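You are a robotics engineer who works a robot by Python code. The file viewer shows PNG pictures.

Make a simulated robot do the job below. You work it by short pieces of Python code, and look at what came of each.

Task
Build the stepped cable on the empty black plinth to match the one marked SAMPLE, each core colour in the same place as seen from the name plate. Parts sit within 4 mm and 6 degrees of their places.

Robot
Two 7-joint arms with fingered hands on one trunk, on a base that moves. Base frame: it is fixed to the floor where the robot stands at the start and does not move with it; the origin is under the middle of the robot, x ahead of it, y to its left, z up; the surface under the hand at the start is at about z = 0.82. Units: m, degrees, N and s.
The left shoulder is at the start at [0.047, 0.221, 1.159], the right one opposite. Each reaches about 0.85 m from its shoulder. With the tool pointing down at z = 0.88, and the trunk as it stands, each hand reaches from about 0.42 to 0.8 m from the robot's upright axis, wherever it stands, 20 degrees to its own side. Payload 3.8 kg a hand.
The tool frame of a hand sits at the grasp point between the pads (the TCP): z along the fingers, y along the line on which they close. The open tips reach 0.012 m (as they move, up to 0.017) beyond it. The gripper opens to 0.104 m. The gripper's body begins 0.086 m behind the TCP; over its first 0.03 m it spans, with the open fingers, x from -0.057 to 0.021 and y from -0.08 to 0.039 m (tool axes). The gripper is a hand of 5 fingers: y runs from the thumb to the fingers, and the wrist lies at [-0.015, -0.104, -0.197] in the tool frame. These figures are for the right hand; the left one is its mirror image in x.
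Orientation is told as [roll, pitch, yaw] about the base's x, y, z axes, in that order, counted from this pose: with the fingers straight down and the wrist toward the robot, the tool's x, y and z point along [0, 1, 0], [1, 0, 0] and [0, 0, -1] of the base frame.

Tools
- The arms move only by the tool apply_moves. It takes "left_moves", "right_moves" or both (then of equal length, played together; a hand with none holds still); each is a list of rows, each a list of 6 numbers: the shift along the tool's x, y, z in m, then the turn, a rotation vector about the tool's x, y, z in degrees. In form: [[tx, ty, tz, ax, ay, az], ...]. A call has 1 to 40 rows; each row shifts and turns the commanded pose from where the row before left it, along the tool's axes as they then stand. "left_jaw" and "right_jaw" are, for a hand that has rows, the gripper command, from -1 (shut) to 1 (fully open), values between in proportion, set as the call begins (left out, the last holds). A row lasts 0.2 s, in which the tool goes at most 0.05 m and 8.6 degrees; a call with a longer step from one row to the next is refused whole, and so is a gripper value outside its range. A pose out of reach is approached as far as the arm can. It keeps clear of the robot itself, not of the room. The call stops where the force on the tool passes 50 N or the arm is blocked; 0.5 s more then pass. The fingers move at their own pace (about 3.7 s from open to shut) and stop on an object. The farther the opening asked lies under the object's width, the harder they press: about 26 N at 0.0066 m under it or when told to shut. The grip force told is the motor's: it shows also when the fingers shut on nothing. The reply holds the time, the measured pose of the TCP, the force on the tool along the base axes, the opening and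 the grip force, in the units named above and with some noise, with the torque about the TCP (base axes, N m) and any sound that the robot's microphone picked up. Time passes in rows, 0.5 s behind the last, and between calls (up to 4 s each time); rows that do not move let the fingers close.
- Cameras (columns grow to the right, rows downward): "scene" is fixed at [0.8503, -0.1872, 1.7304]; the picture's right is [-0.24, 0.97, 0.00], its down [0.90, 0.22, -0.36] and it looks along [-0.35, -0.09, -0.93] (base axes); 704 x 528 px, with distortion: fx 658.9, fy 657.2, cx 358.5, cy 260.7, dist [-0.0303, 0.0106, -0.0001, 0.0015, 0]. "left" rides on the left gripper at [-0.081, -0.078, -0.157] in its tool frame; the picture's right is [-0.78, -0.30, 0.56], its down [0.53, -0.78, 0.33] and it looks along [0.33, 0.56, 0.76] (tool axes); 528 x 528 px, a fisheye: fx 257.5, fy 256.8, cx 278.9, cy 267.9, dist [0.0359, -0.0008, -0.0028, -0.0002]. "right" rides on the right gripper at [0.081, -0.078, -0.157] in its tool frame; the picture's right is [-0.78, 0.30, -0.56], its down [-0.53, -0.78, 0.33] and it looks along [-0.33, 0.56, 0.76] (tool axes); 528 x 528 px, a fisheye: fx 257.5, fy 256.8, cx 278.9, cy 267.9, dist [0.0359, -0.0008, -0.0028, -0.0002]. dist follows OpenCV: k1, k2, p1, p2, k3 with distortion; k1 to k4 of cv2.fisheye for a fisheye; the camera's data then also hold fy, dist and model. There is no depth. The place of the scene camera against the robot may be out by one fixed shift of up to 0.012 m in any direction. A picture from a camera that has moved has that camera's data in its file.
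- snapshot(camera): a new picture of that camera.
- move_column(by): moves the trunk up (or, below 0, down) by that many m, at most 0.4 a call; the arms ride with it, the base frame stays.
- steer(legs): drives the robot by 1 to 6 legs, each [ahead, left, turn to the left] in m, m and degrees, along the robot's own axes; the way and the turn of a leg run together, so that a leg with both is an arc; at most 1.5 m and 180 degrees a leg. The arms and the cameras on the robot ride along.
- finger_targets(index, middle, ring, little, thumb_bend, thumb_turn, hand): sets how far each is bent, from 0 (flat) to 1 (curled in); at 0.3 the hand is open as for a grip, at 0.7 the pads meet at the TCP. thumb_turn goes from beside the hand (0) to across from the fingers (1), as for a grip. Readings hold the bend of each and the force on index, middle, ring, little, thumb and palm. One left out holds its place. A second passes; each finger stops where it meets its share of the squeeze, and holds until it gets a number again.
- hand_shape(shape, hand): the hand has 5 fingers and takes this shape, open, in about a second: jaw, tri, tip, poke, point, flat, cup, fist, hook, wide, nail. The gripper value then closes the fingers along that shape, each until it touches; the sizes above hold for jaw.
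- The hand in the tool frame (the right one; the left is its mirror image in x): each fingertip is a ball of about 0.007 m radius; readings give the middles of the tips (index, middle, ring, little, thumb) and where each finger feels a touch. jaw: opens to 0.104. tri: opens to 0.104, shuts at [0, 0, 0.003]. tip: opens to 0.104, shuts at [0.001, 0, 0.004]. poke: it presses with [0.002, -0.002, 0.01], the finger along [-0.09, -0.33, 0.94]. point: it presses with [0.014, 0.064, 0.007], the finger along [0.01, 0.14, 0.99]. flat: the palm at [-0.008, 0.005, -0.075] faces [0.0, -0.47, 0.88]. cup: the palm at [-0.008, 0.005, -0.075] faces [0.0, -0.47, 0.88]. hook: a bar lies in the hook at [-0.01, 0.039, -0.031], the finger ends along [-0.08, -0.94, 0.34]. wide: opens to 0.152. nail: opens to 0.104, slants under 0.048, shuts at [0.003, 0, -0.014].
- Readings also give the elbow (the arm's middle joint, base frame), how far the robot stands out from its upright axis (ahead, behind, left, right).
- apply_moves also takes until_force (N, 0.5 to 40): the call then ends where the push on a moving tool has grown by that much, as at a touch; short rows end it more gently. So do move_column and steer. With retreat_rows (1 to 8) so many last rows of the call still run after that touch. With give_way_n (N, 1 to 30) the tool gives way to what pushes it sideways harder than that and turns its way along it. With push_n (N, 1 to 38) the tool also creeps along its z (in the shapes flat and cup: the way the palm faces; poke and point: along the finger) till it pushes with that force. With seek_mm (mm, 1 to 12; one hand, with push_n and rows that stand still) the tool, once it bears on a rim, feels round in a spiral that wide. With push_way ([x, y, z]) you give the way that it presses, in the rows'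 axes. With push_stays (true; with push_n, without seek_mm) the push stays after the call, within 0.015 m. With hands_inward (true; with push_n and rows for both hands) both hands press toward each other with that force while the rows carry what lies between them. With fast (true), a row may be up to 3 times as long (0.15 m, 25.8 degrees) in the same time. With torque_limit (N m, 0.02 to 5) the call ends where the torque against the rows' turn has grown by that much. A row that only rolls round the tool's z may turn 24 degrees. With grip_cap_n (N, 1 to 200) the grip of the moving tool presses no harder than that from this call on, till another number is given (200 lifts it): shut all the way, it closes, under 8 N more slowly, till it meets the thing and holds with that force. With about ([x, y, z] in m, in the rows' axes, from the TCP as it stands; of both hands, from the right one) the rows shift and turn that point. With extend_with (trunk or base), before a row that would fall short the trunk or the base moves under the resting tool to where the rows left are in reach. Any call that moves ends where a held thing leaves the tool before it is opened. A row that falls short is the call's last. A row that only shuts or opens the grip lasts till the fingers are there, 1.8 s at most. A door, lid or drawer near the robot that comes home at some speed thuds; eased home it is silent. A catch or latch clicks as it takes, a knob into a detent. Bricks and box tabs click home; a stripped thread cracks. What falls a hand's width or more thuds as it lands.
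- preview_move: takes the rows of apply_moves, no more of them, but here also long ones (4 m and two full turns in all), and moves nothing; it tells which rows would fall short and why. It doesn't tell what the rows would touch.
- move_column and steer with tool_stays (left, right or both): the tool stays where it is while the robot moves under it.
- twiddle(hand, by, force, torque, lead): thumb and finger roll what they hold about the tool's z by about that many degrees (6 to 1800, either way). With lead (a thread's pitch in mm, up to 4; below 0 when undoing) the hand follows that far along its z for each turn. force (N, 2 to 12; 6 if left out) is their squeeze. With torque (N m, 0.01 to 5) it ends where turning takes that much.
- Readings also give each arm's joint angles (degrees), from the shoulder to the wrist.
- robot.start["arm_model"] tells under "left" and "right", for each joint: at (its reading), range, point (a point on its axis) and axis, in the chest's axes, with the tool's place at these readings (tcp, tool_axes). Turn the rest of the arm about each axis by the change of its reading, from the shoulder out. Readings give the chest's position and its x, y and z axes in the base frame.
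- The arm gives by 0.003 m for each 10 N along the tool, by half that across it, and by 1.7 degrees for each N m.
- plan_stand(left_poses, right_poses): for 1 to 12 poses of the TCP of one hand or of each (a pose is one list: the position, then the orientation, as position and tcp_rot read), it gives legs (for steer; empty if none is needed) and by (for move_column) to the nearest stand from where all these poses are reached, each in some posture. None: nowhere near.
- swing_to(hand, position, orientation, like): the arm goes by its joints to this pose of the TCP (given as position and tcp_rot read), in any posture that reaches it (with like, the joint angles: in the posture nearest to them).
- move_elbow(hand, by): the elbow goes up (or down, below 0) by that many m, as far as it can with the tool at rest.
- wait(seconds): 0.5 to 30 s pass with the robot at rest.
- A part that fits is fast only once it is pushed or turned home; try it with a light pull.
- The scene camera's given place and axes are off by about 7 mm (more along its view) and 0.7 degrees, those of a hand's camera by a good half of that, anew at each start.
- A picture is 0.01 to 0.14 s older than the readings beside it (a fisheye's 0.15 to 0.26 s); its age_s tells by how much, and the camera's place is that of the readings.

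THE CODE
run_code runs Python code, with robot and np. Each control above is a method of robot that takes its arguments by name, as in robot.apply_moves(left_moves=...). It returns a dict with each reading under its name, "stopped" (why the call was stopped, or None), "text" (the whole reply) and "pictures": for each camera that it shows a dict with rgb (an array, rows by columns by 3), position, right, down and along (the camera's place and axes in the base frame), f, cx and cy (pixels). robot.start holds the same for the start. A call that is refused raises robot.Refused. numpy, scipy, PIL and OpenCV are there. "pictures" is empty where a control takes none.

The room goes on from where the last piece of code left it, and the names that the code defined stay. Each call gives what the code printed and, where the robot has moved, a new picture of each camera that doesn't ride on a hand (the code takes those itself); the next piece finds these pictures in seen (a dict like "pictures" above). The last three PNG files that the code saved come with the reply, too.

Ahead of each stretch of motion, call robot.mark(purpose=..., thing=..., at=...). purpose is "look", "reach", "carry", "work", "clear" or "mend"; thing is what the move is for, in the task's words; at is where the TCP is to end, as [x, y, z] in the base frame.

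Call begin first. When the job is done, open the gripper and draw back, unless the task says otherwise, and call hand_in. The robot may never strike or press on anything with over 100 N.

Request:
begin()

```text
The code runs in /workdir/runs/start0.
clock: 0.0
left_position: [0.5173, 0.0063, 1.1108]
left_tcp_rot: [0.0, 0.0, 0.1]
left_contact_force: [0.2, 1.0, 0.3]
left_ft_torque: [0.0, -0.03, -0.03]
left_gripper_width: 0.1038
left_grip_force: 0.1
left_shape: jaw
left_bend: [0.3, 0.3, 0.3, 0.3, 0.3, 0.97]
left_finger forces: [0.0, 0.1, 0.1, 0.0, 0.0, 0.0]
left_fingertips: [[-0.0057, 0.0583, 0.0034], [0.0113, 0.0594, 0.0049], [0.0276, 0.0602, 0.001], [0.0423, 0.057, -0.0186], [0.0004, -0.0593, 0.0021]]
left_joint angles: [81.3, 12.3, -46.9, 100.6, 37.8, -115.2, 54.9]
left_elbow: [0.3288, 0.2611, 1.0973]
right_position: [0.4044, -0.3911, 1.0986]
right_tcp_rot: [0.0, 0.1, 0.0]
right_contact_force: [0.0, 0.3, 0.5]
right_ft_torque: [-0.03, 0.01, 0.0]
right_gripper_width: 0.1036
right_grip_force: 0.2
right_shape: jaw
right_bend: [0.3, 0.3, 0.3, 0.3, 0.3, 0.97]
right_finger forces: [0.0, 0.0, 0.0, 0.1, 0.0, 0.0]
right_fingertips: [[0.0063, 0.0577, 0.0035], [-0.0109, 0.0589, 0.0038], [-0.0279, 0.0591, 0.0005], [-0.0428, 0.0571, -0.0191], [0.0003, -0.0592, 0.0023]]
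right_joint angles: [49.9, 117.4, -27.8, 124.4, 103.2, -58.2, 22.4]
right_elbow: [-0.0173, -0.4877, 1.2656]
trunk travel left (down, up): [-0.236, 0.22]
robot x, y, heading: [-0.0023, -0.0015, -0.0]
stands out: [0.593, 0.316, 0.33, 0.561]
chest position: [0.006, 0.0001, 1.1637]
chest axes: [[0.9918, 0.0, -0.128], [0.0, 1.0, 0.0001], [0.128, -0.0001, 0.9918]]
at 0 s; pictures: scene
```

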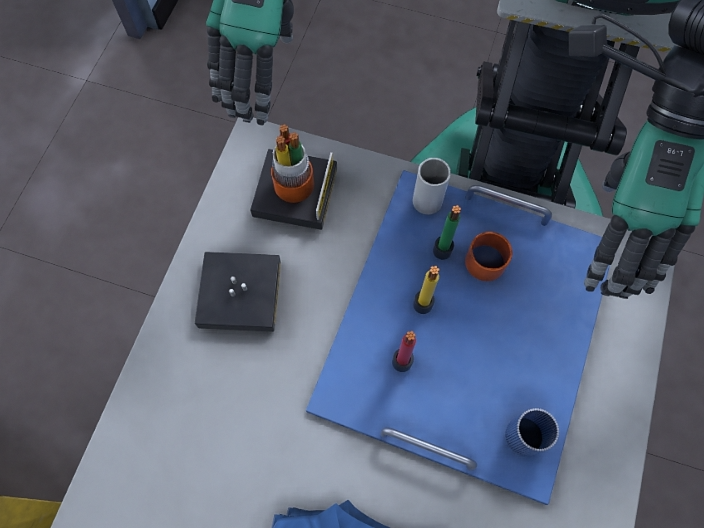

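```python
from PIL import Image
import cv2, json
print(robot.start.keys())
pics={}
for c in ['scene','left','right']:
    r=robot.snapshot(camera=c)
    print(r.keys())
    p=r['pictures'][c]
    pics[c]=p
    print(c,{k:v for k,v in p.items() if k!='rgb'})
Image.fromarray(pics['scene']['rgb']).resize((1408,1056),Image.LANCZOS).save('scene.png')
Image.fromarray(pics['left']['rgb']).resize((1056,1056),Image.LANCZOS).save('left.png')
Image.fromarray(pics['right']['rgb']).resize((1056,1056),Image.LANCZOS).save('right.png')
print(robot.start['arm_model'])
```

```text
dict_keys(['stopped', 'text', 'clock', 'left_position', 'left_tcp_rot', 'left_contact_force', 'left_ft_torque', 'left_gripper_width', 'left_grip_force', 'left_shape', 'left_bend', 'left_finger forces', 'left_fingertips', 'left_joint angles', 'left_elbow', 'right_position', 'right_tcp_rot', 'right_contact_force', 'right_ft_torque', 'right_gripper_width', 'right_grip_force', 'right_shape', 'right_bend', 'right_finger forces', 'right_fingertips', 'right_joint angles', 'right_elbow', 'trunk travel left (down, up)', 'robot x, y, heading', 'stands out', 'chest position', 'chest axes', 'pictures', 'arm_model'])
dict_keys(['stopped', 'text', 'taken', 'pictures'])
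scene {'position': array([ 0.8503, -0.1872,  1.7304]), 'right': array([-0.2372,  0.9715,  0.    ]), 'down': array([ 0.9045,  0.2208, -0.3648]), 'along': array([-0.3544, -0.0865, -0.9311]), 'f': 658.9, 'cx': 358.5, 'cy': 260.7, 'fy': 657.2, 'dist': array([-0.0303,  0.0106, -0.0001,  0.0015,  0.    ]), 'model': 'radial', 'age_s': 0.05}
dict_keys(['stopped', 'text', 'taken', 'pictures'])
left {'position': array([ 0.4392, -0.076 ,  1.2667]), 'right': array([-0.2976, -0.7748, -0.5577]), 'down': array([-0.7767,  0.5363, -0.3304]), 'along': array([ 0.5552,  0.3348, -0.7614]), 'f': 257.5, 'cx': 278.9, 'cy': 267.9, 'fy': 256.8, 'dist': array([ 0.0359, -0.0008, -0.0028, -0.0002]), 'model': 'fisheye', 'age_s': 0.2}
dict_keys(['stopped', 'text', 'taken', 'pictures'])
right {'position': array([ 0.3264, -0.3096,  1.2558]), 'right': array([ 0.2956, -0.7763,  0.5568]), 'down': array([-0.7767, -0.5347, -0.3329]), 'along': array([ 0.5561, -0.334 , -0.761 ]), 'f': 257.5, 'cx': 278.9, 'cy': 267.9, 'fy': 256.8, 'dist': array([ 0.0359, -0.0008, -0.0028, -0.0002]), 'model': 'fisheye', 'age_s': 0.191}
{'left': {'at': [81.3, 12.25, -46.95, 100.56, 37.82, -115.17, 54.95], 'range': [[-66.0, 170.0], [-23.0, 147.0], [-147.0, 147.0], [2.0, 144.0], [-164.0, 164.0], [-115.0, 115.0], [-172.0, 172.0]], 'point': [[0.0397, 0.1522, 0.0002], [0.0397, 0.2212, 0.0002], [0.1244, 0.2398, -0.0127], [0.3294, 0.2621, -0.0236], [0.3668, 0.1866, 0.0457], [0.3835, 0.0214, 0.1945], [0.422, 0.0214, 0.1552]], 'axis': [[0.0, -1.0, 0.0001], [0.1511, 0.0001, 0.9885], [-0.966, -0.2122, 0.1477], [0.0328, -0.6672, -0.7441], [-0.0751, 0.7408, -0.6675], [-0.5852, -0.5747, -0.572], [-0.6988, -0.0003, 0.7153]], 'slides': [False, False, False, False, False, False, False], 'tcp': [0.5123, 0.0065, 0.0122], 'tool_axes': [[-0.0006, 1.0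, -0.0001], [0.9918, 0.0006, 0.1276], [0.1276, 0.0, -0.9918]]}, 'right': {'at': [49.95, 117.43, -27.77, 124.39, 103.24, -58.18, 22.45], 'range': [[-66.0, 170.0], [-23.0, 147.0], [-147.0, 147.0], [2.0, 144.0], [-164.0, 164.0], [-115.0, 115.0], [-172.0, 172.0]], 'point': [[0.0397, -0.152, 0.0002], [0.0397, -0.221, 0.0003], [0.0088, -0.2987, 0.0262], [-0.0371, -0.4865, 0.099], [0.0668, -0.4777, 0.1311], [0.2742, -0.4054, 0.1695], [0.3127, -0.4054, 0.1302]], 'axis': [[0.0, -1.0, 0.0001], [-0.6433, -0.0001, -0.7656], [-0.3526, -0.8876, 0.2964], [-0.3015, 0.4076, 0.8619], [0.9302, 0.3243, 0.172], [0.2729, -0.9243, 0.2668], [0.6991, 0.0, -0.715]], 'slides': [False, False, False, False, False, False, False], 'tcp': [0.4031, -0.3904, -0.0127], 'tool_axes': [[0.0002, 1.0, 0.0002], [0.9918, -0.0002, 0.128], [0.128, 0.0002, -0.9918]]}}
at 0 s; pictures: scene.png, left.png, right.png
```

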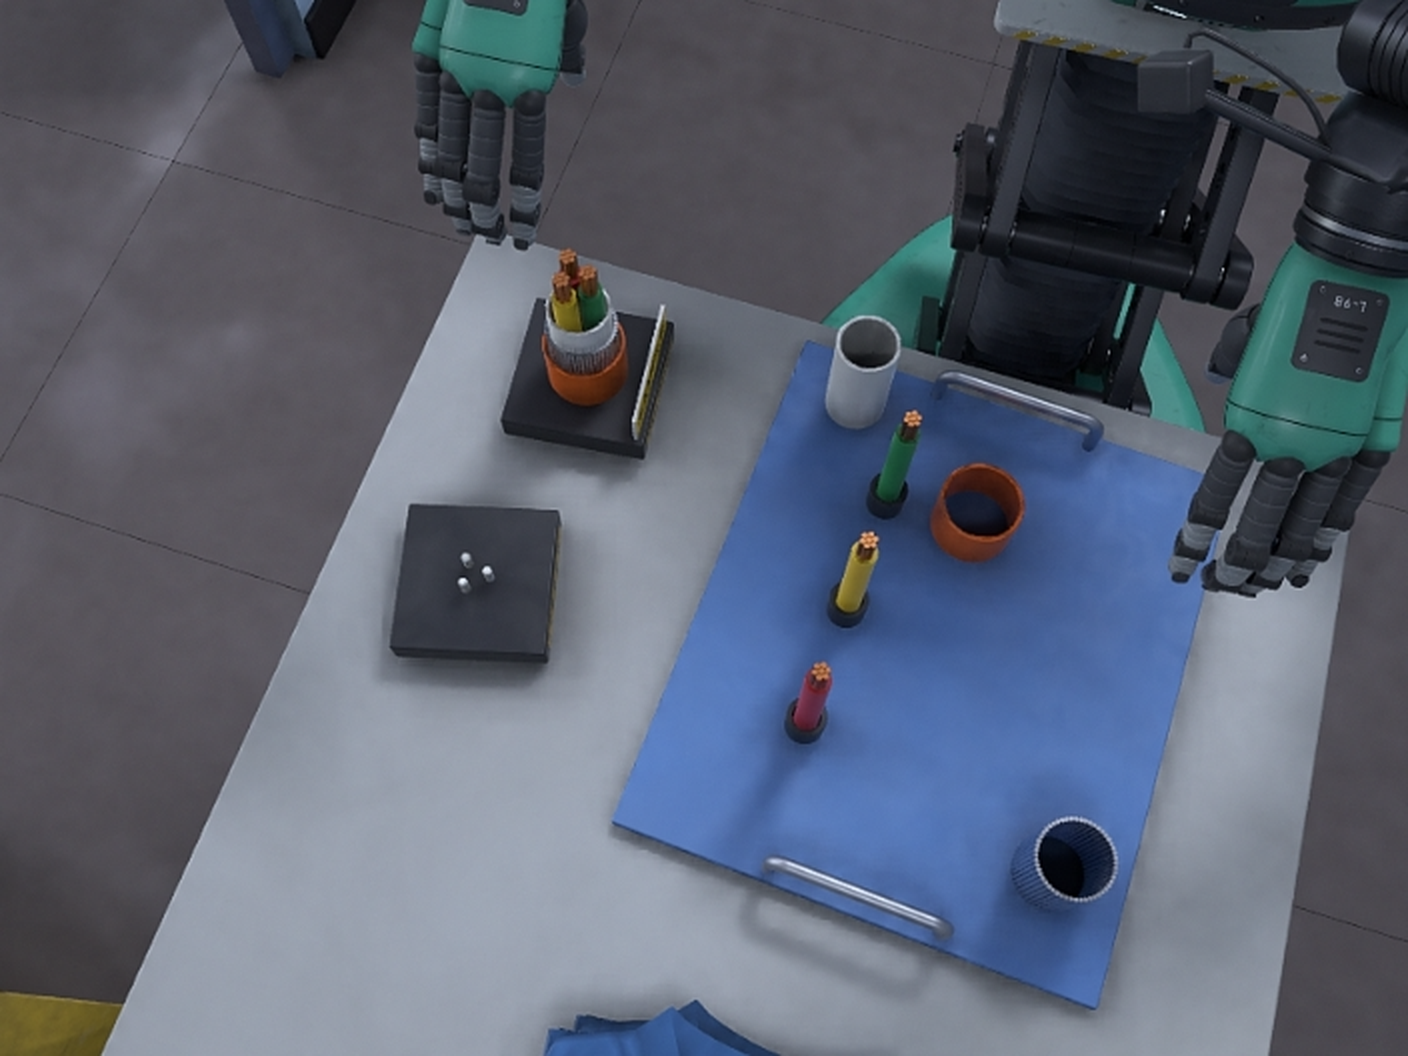

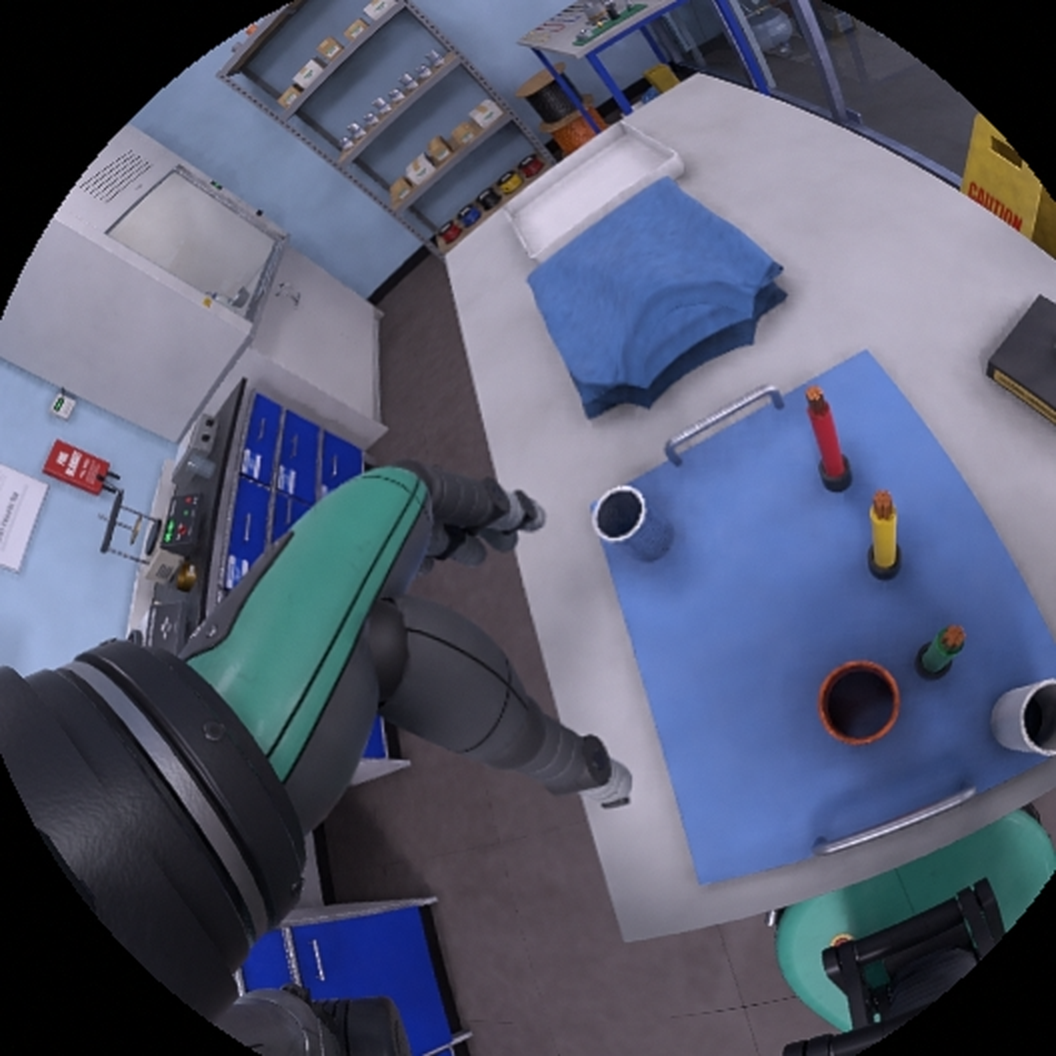

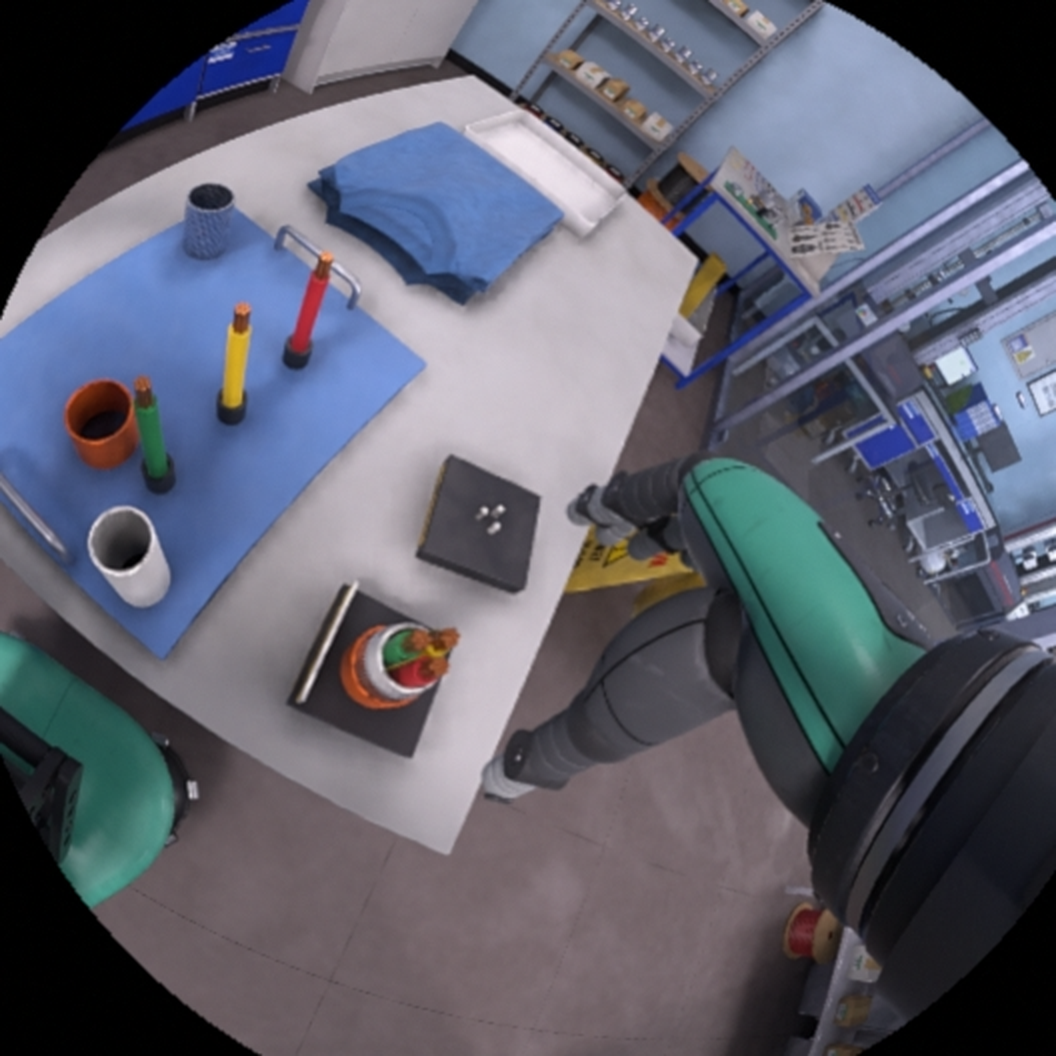

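```python
def snap(c,n=6):
    acc=None
    ps=[]
    for i in range(n):
        p=robot.snapshot(camera=c)['pictures'][c]
        ps.append(p)
    q=dict(ps[-1])
    q['rgb']=np.clip(np.mean([p['rgb'].astype(float) for p in ps],0)+.5,0,255).astype(np.uint8)
    for k in ['position','right','down','along']:
        q[k]=np.mean([p[k] for p in ps],0)
    return q
def crop(p,x0,y0,x1,y1,name,s=None,grid=10,marks=None,gamma=1.0):
    from PIL import ImageDraw
    im=p['rgb']
    if s is None: s=int(1100/max(x1-x0,y1-y0))
    sub=im[y0:y1,x0:x1]
    if gamma!=1: sub=(255*(sub/255.)**gamma).astype(np.uint8)
    I=Image.fromarray(sub).resize((sub.shape[1]*s,sub.shape[0]*s),Image.BICUBIC)
    d=ImageDraw.Draw(I)
    if grid:
        for x in range((x0//grid+1)*grid,x1,grid):
            X=(x-x0+.5)*s
            d.line([(X,0),(X,10)],fill=(255,255,0)); d.text((X+2,10),str(x),fill=(255,255,0))
            for y in range((y0//grid+1)*grid,y1,grid):
                Y=(y-y0+.5)*s
                d.point([(X,Y),(X+1,Y),(X-1,Y),(X,Y+1),(X,Y-1)],fill=(0,255,255))
        for y in range((y0//grid+1)*grid,y1,grid):
            Y=(y-y0+.5)*s
            d.line([(0,Y),(10,Y)],fill=(255,255,0)); d.text((12,Y-5),str(y),fill=(255,255,0))
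    if marks is not None:
        for m in marks:
            m=np.atleast_2d(m)
            P=[((u-x0+.5)*s,(v-y0+.5)*s) for u,v in m]
            if len(P)==1:
                X,Y=P[0]; d.line([(X-5,Y),(X+5,Y)],fill=(255,0,255)); d.line([(X,Y-5),(X,Y+5)],fill=(255,0,255))
            else: d.line(P,fill=(255,0,255))
    I.save(name)
P0={c:snap(c,8) for c in ['scene','left','right']}
crop(P0['scene'],240,115,350,240,'a.png')
crop(P0['right'],135,280,245,390,'b.png')
crop(P0['scene'],185,240,295,345,'c.png',gamma=0.7)
```

```text
at 0 s; pictures: a.png, b.png, c.png
```

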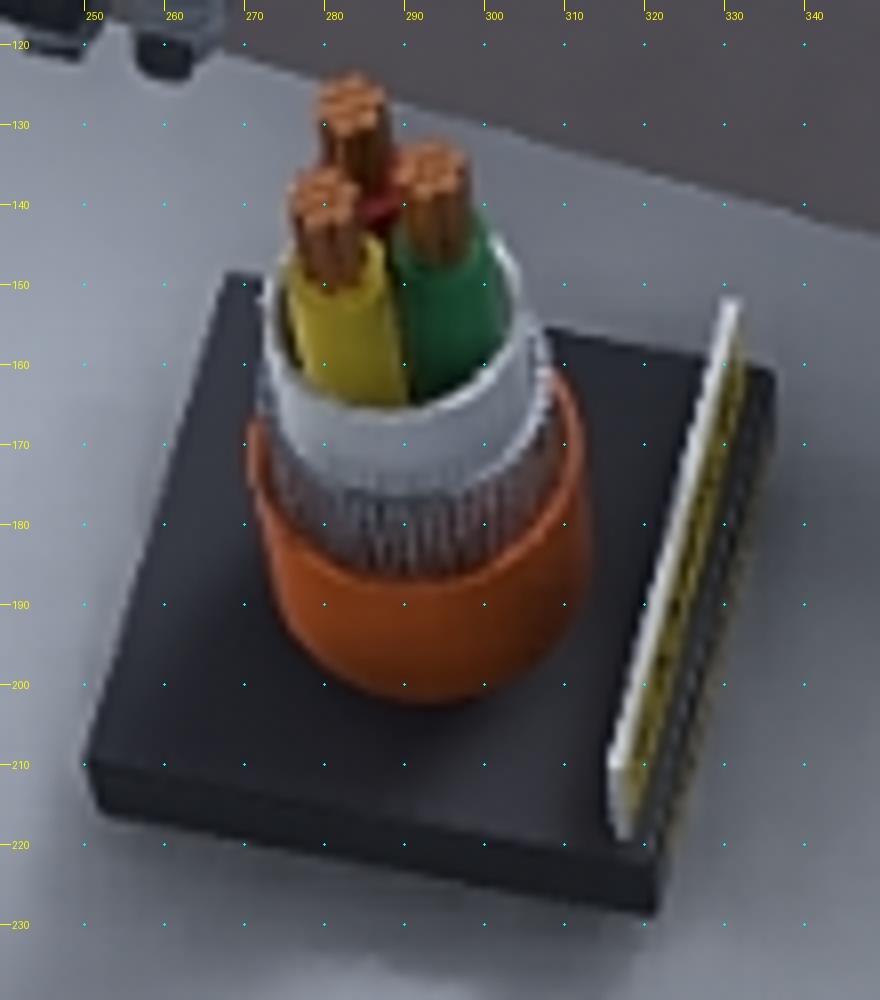

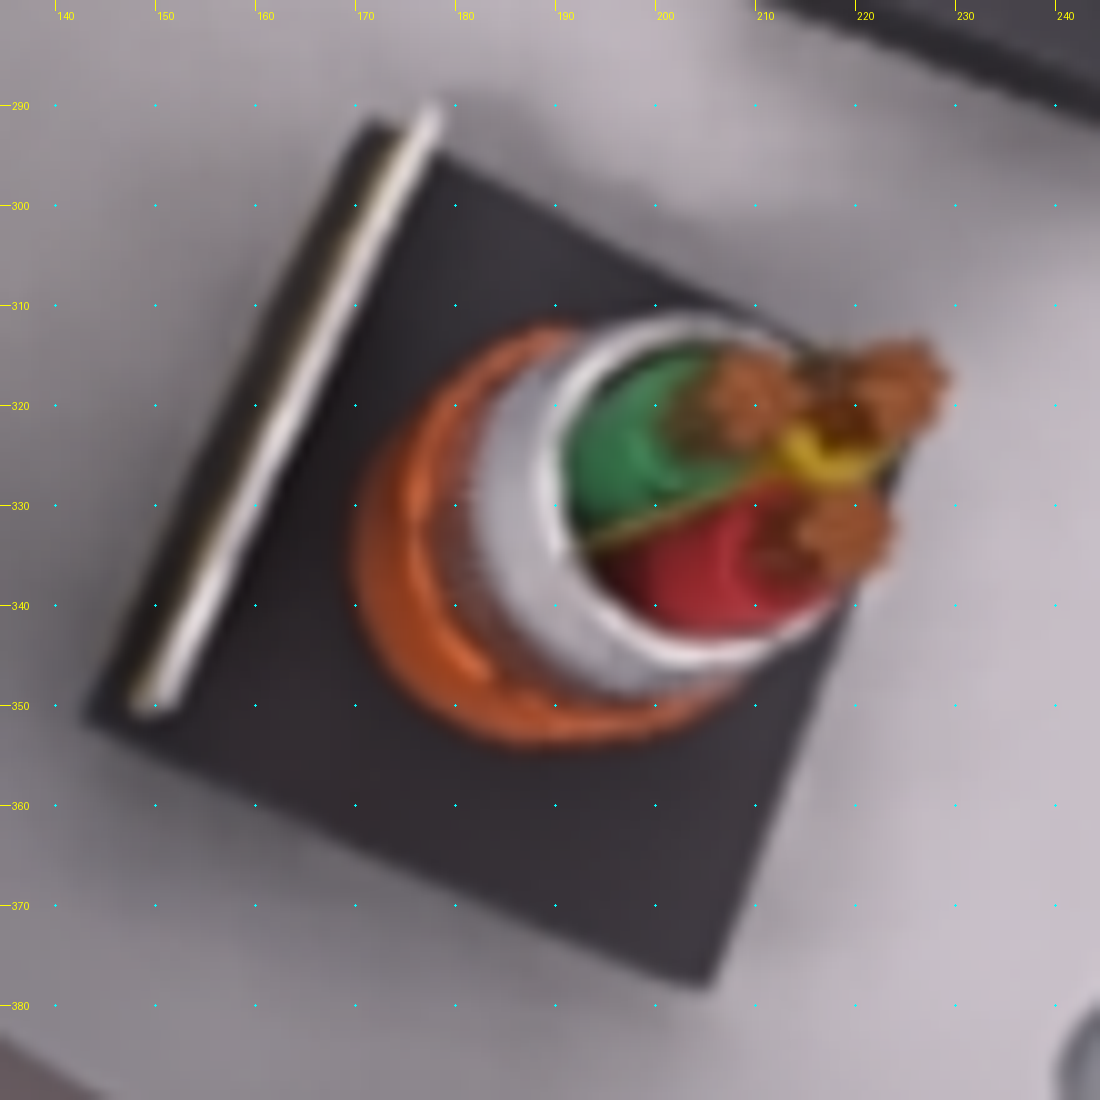

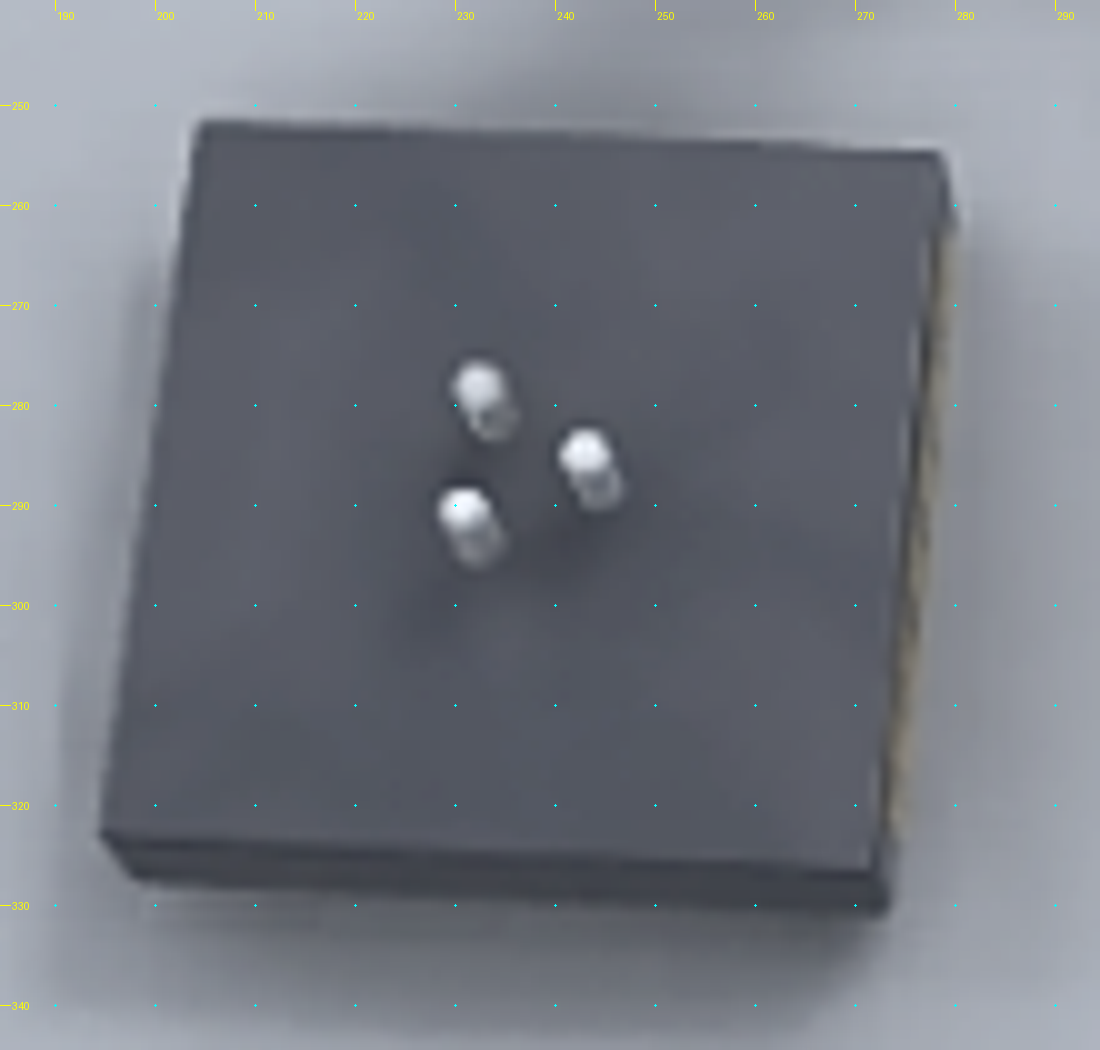

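```python
crop(P0['scene'],395,150,525,290,'a.png')
crop(P0['scene'],370,255,470,380,'b.png')
crop(P0['scene'],480,395,580,510,'c.png')
```

```text
at 0 s; pictures: a.png, b.png, c.png
```

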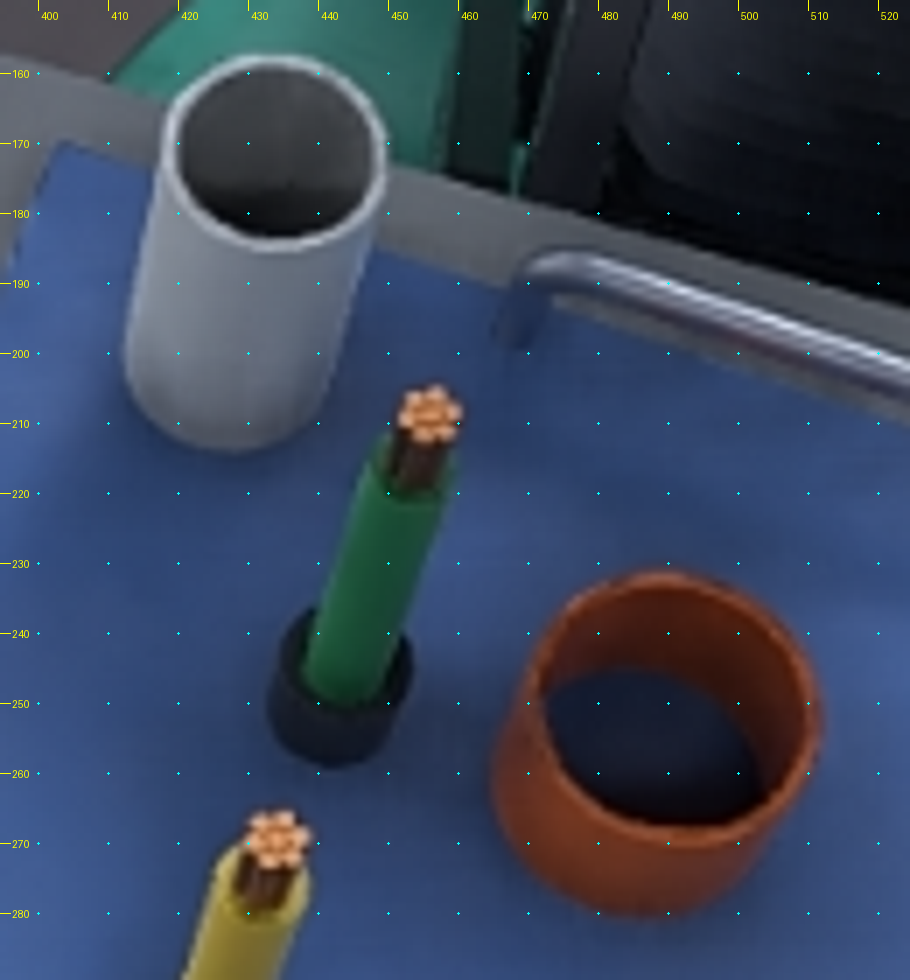

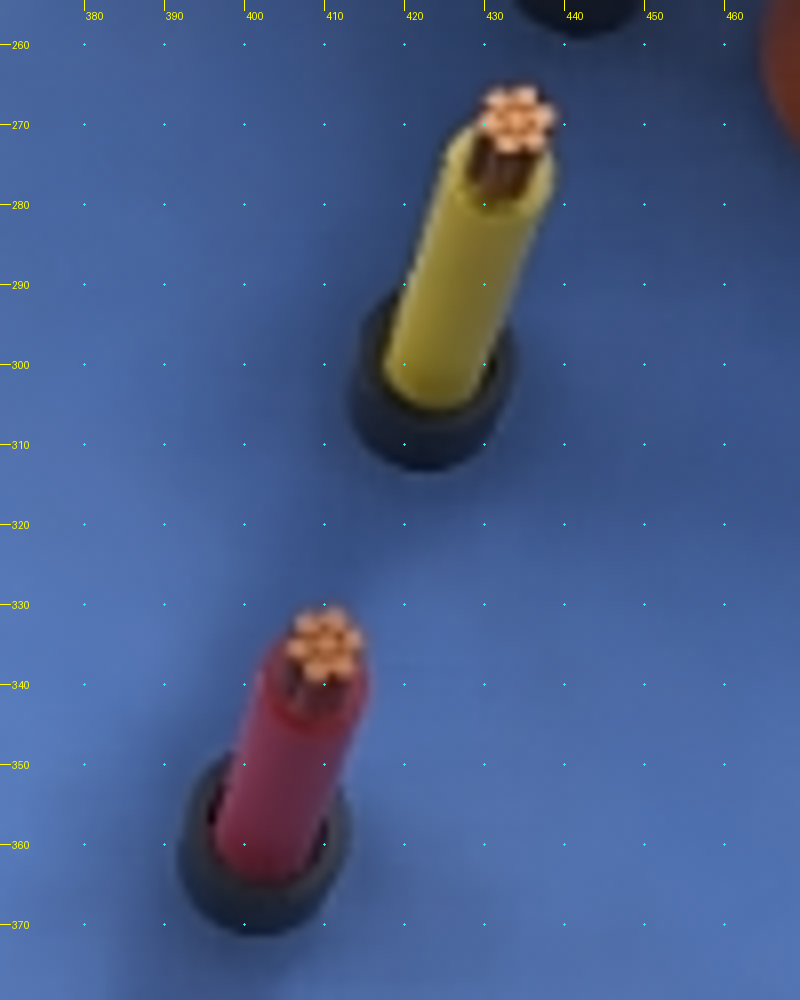

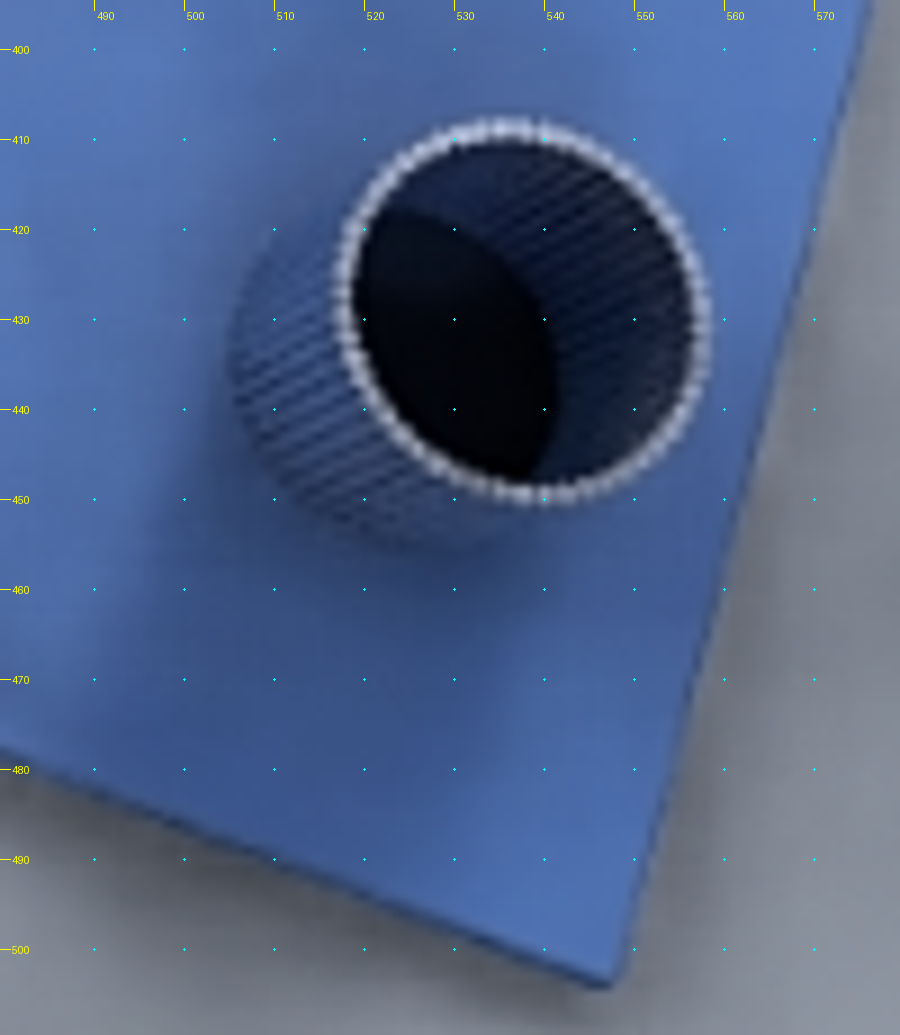

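```python
crop(P0['right'],20,175,130,335,'a.png')
crop(P0['right'],80,85,220,220,'b.png')
crop(P0['right'],195,215,285,305,'c.png',gamma=0.8)
```

```text
at 0 s; pictures: a.png, b.png, c.png
```

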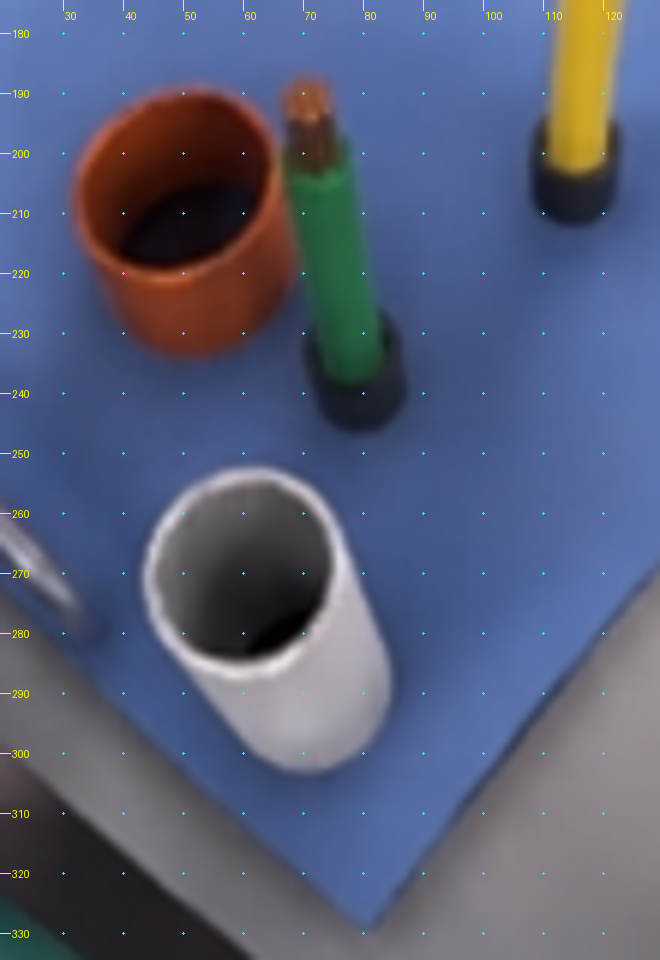

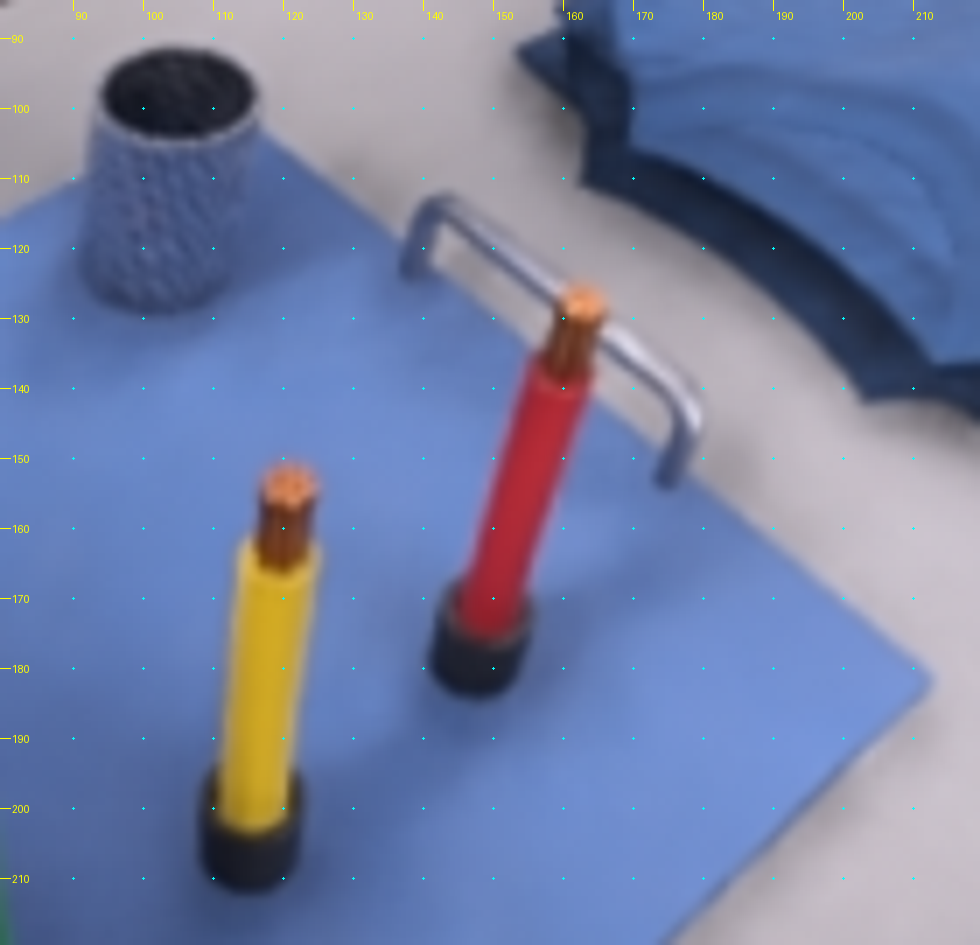

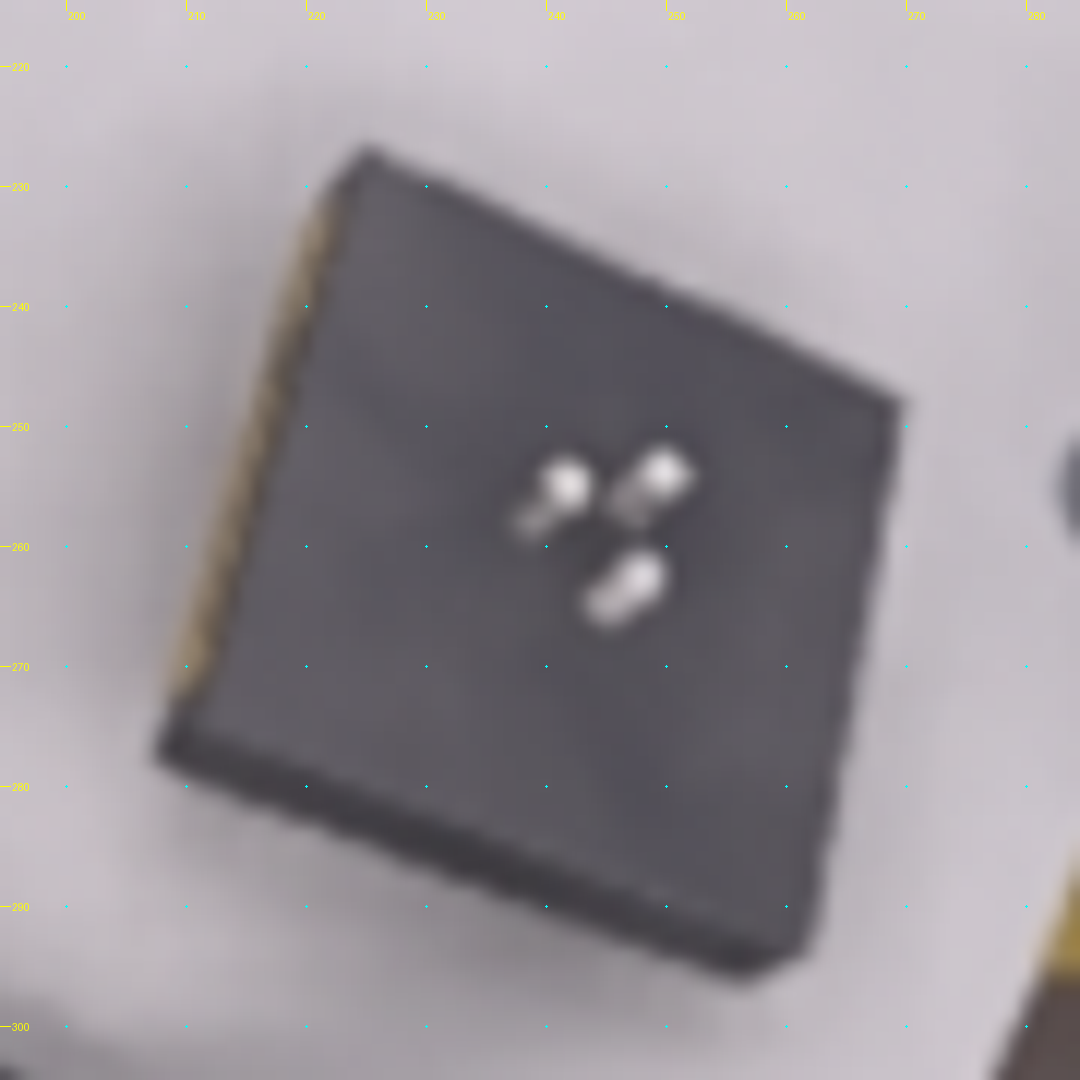

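```python
crop(P0['left'],390,140,528,300,'a.png')
crop(P0['left'],400,295,528,400,'b.png')
crop(P0['left'],280,225,360,300,'c.png')
```

```text
at 0 s; pictures: a.png, b.png, c.png
```

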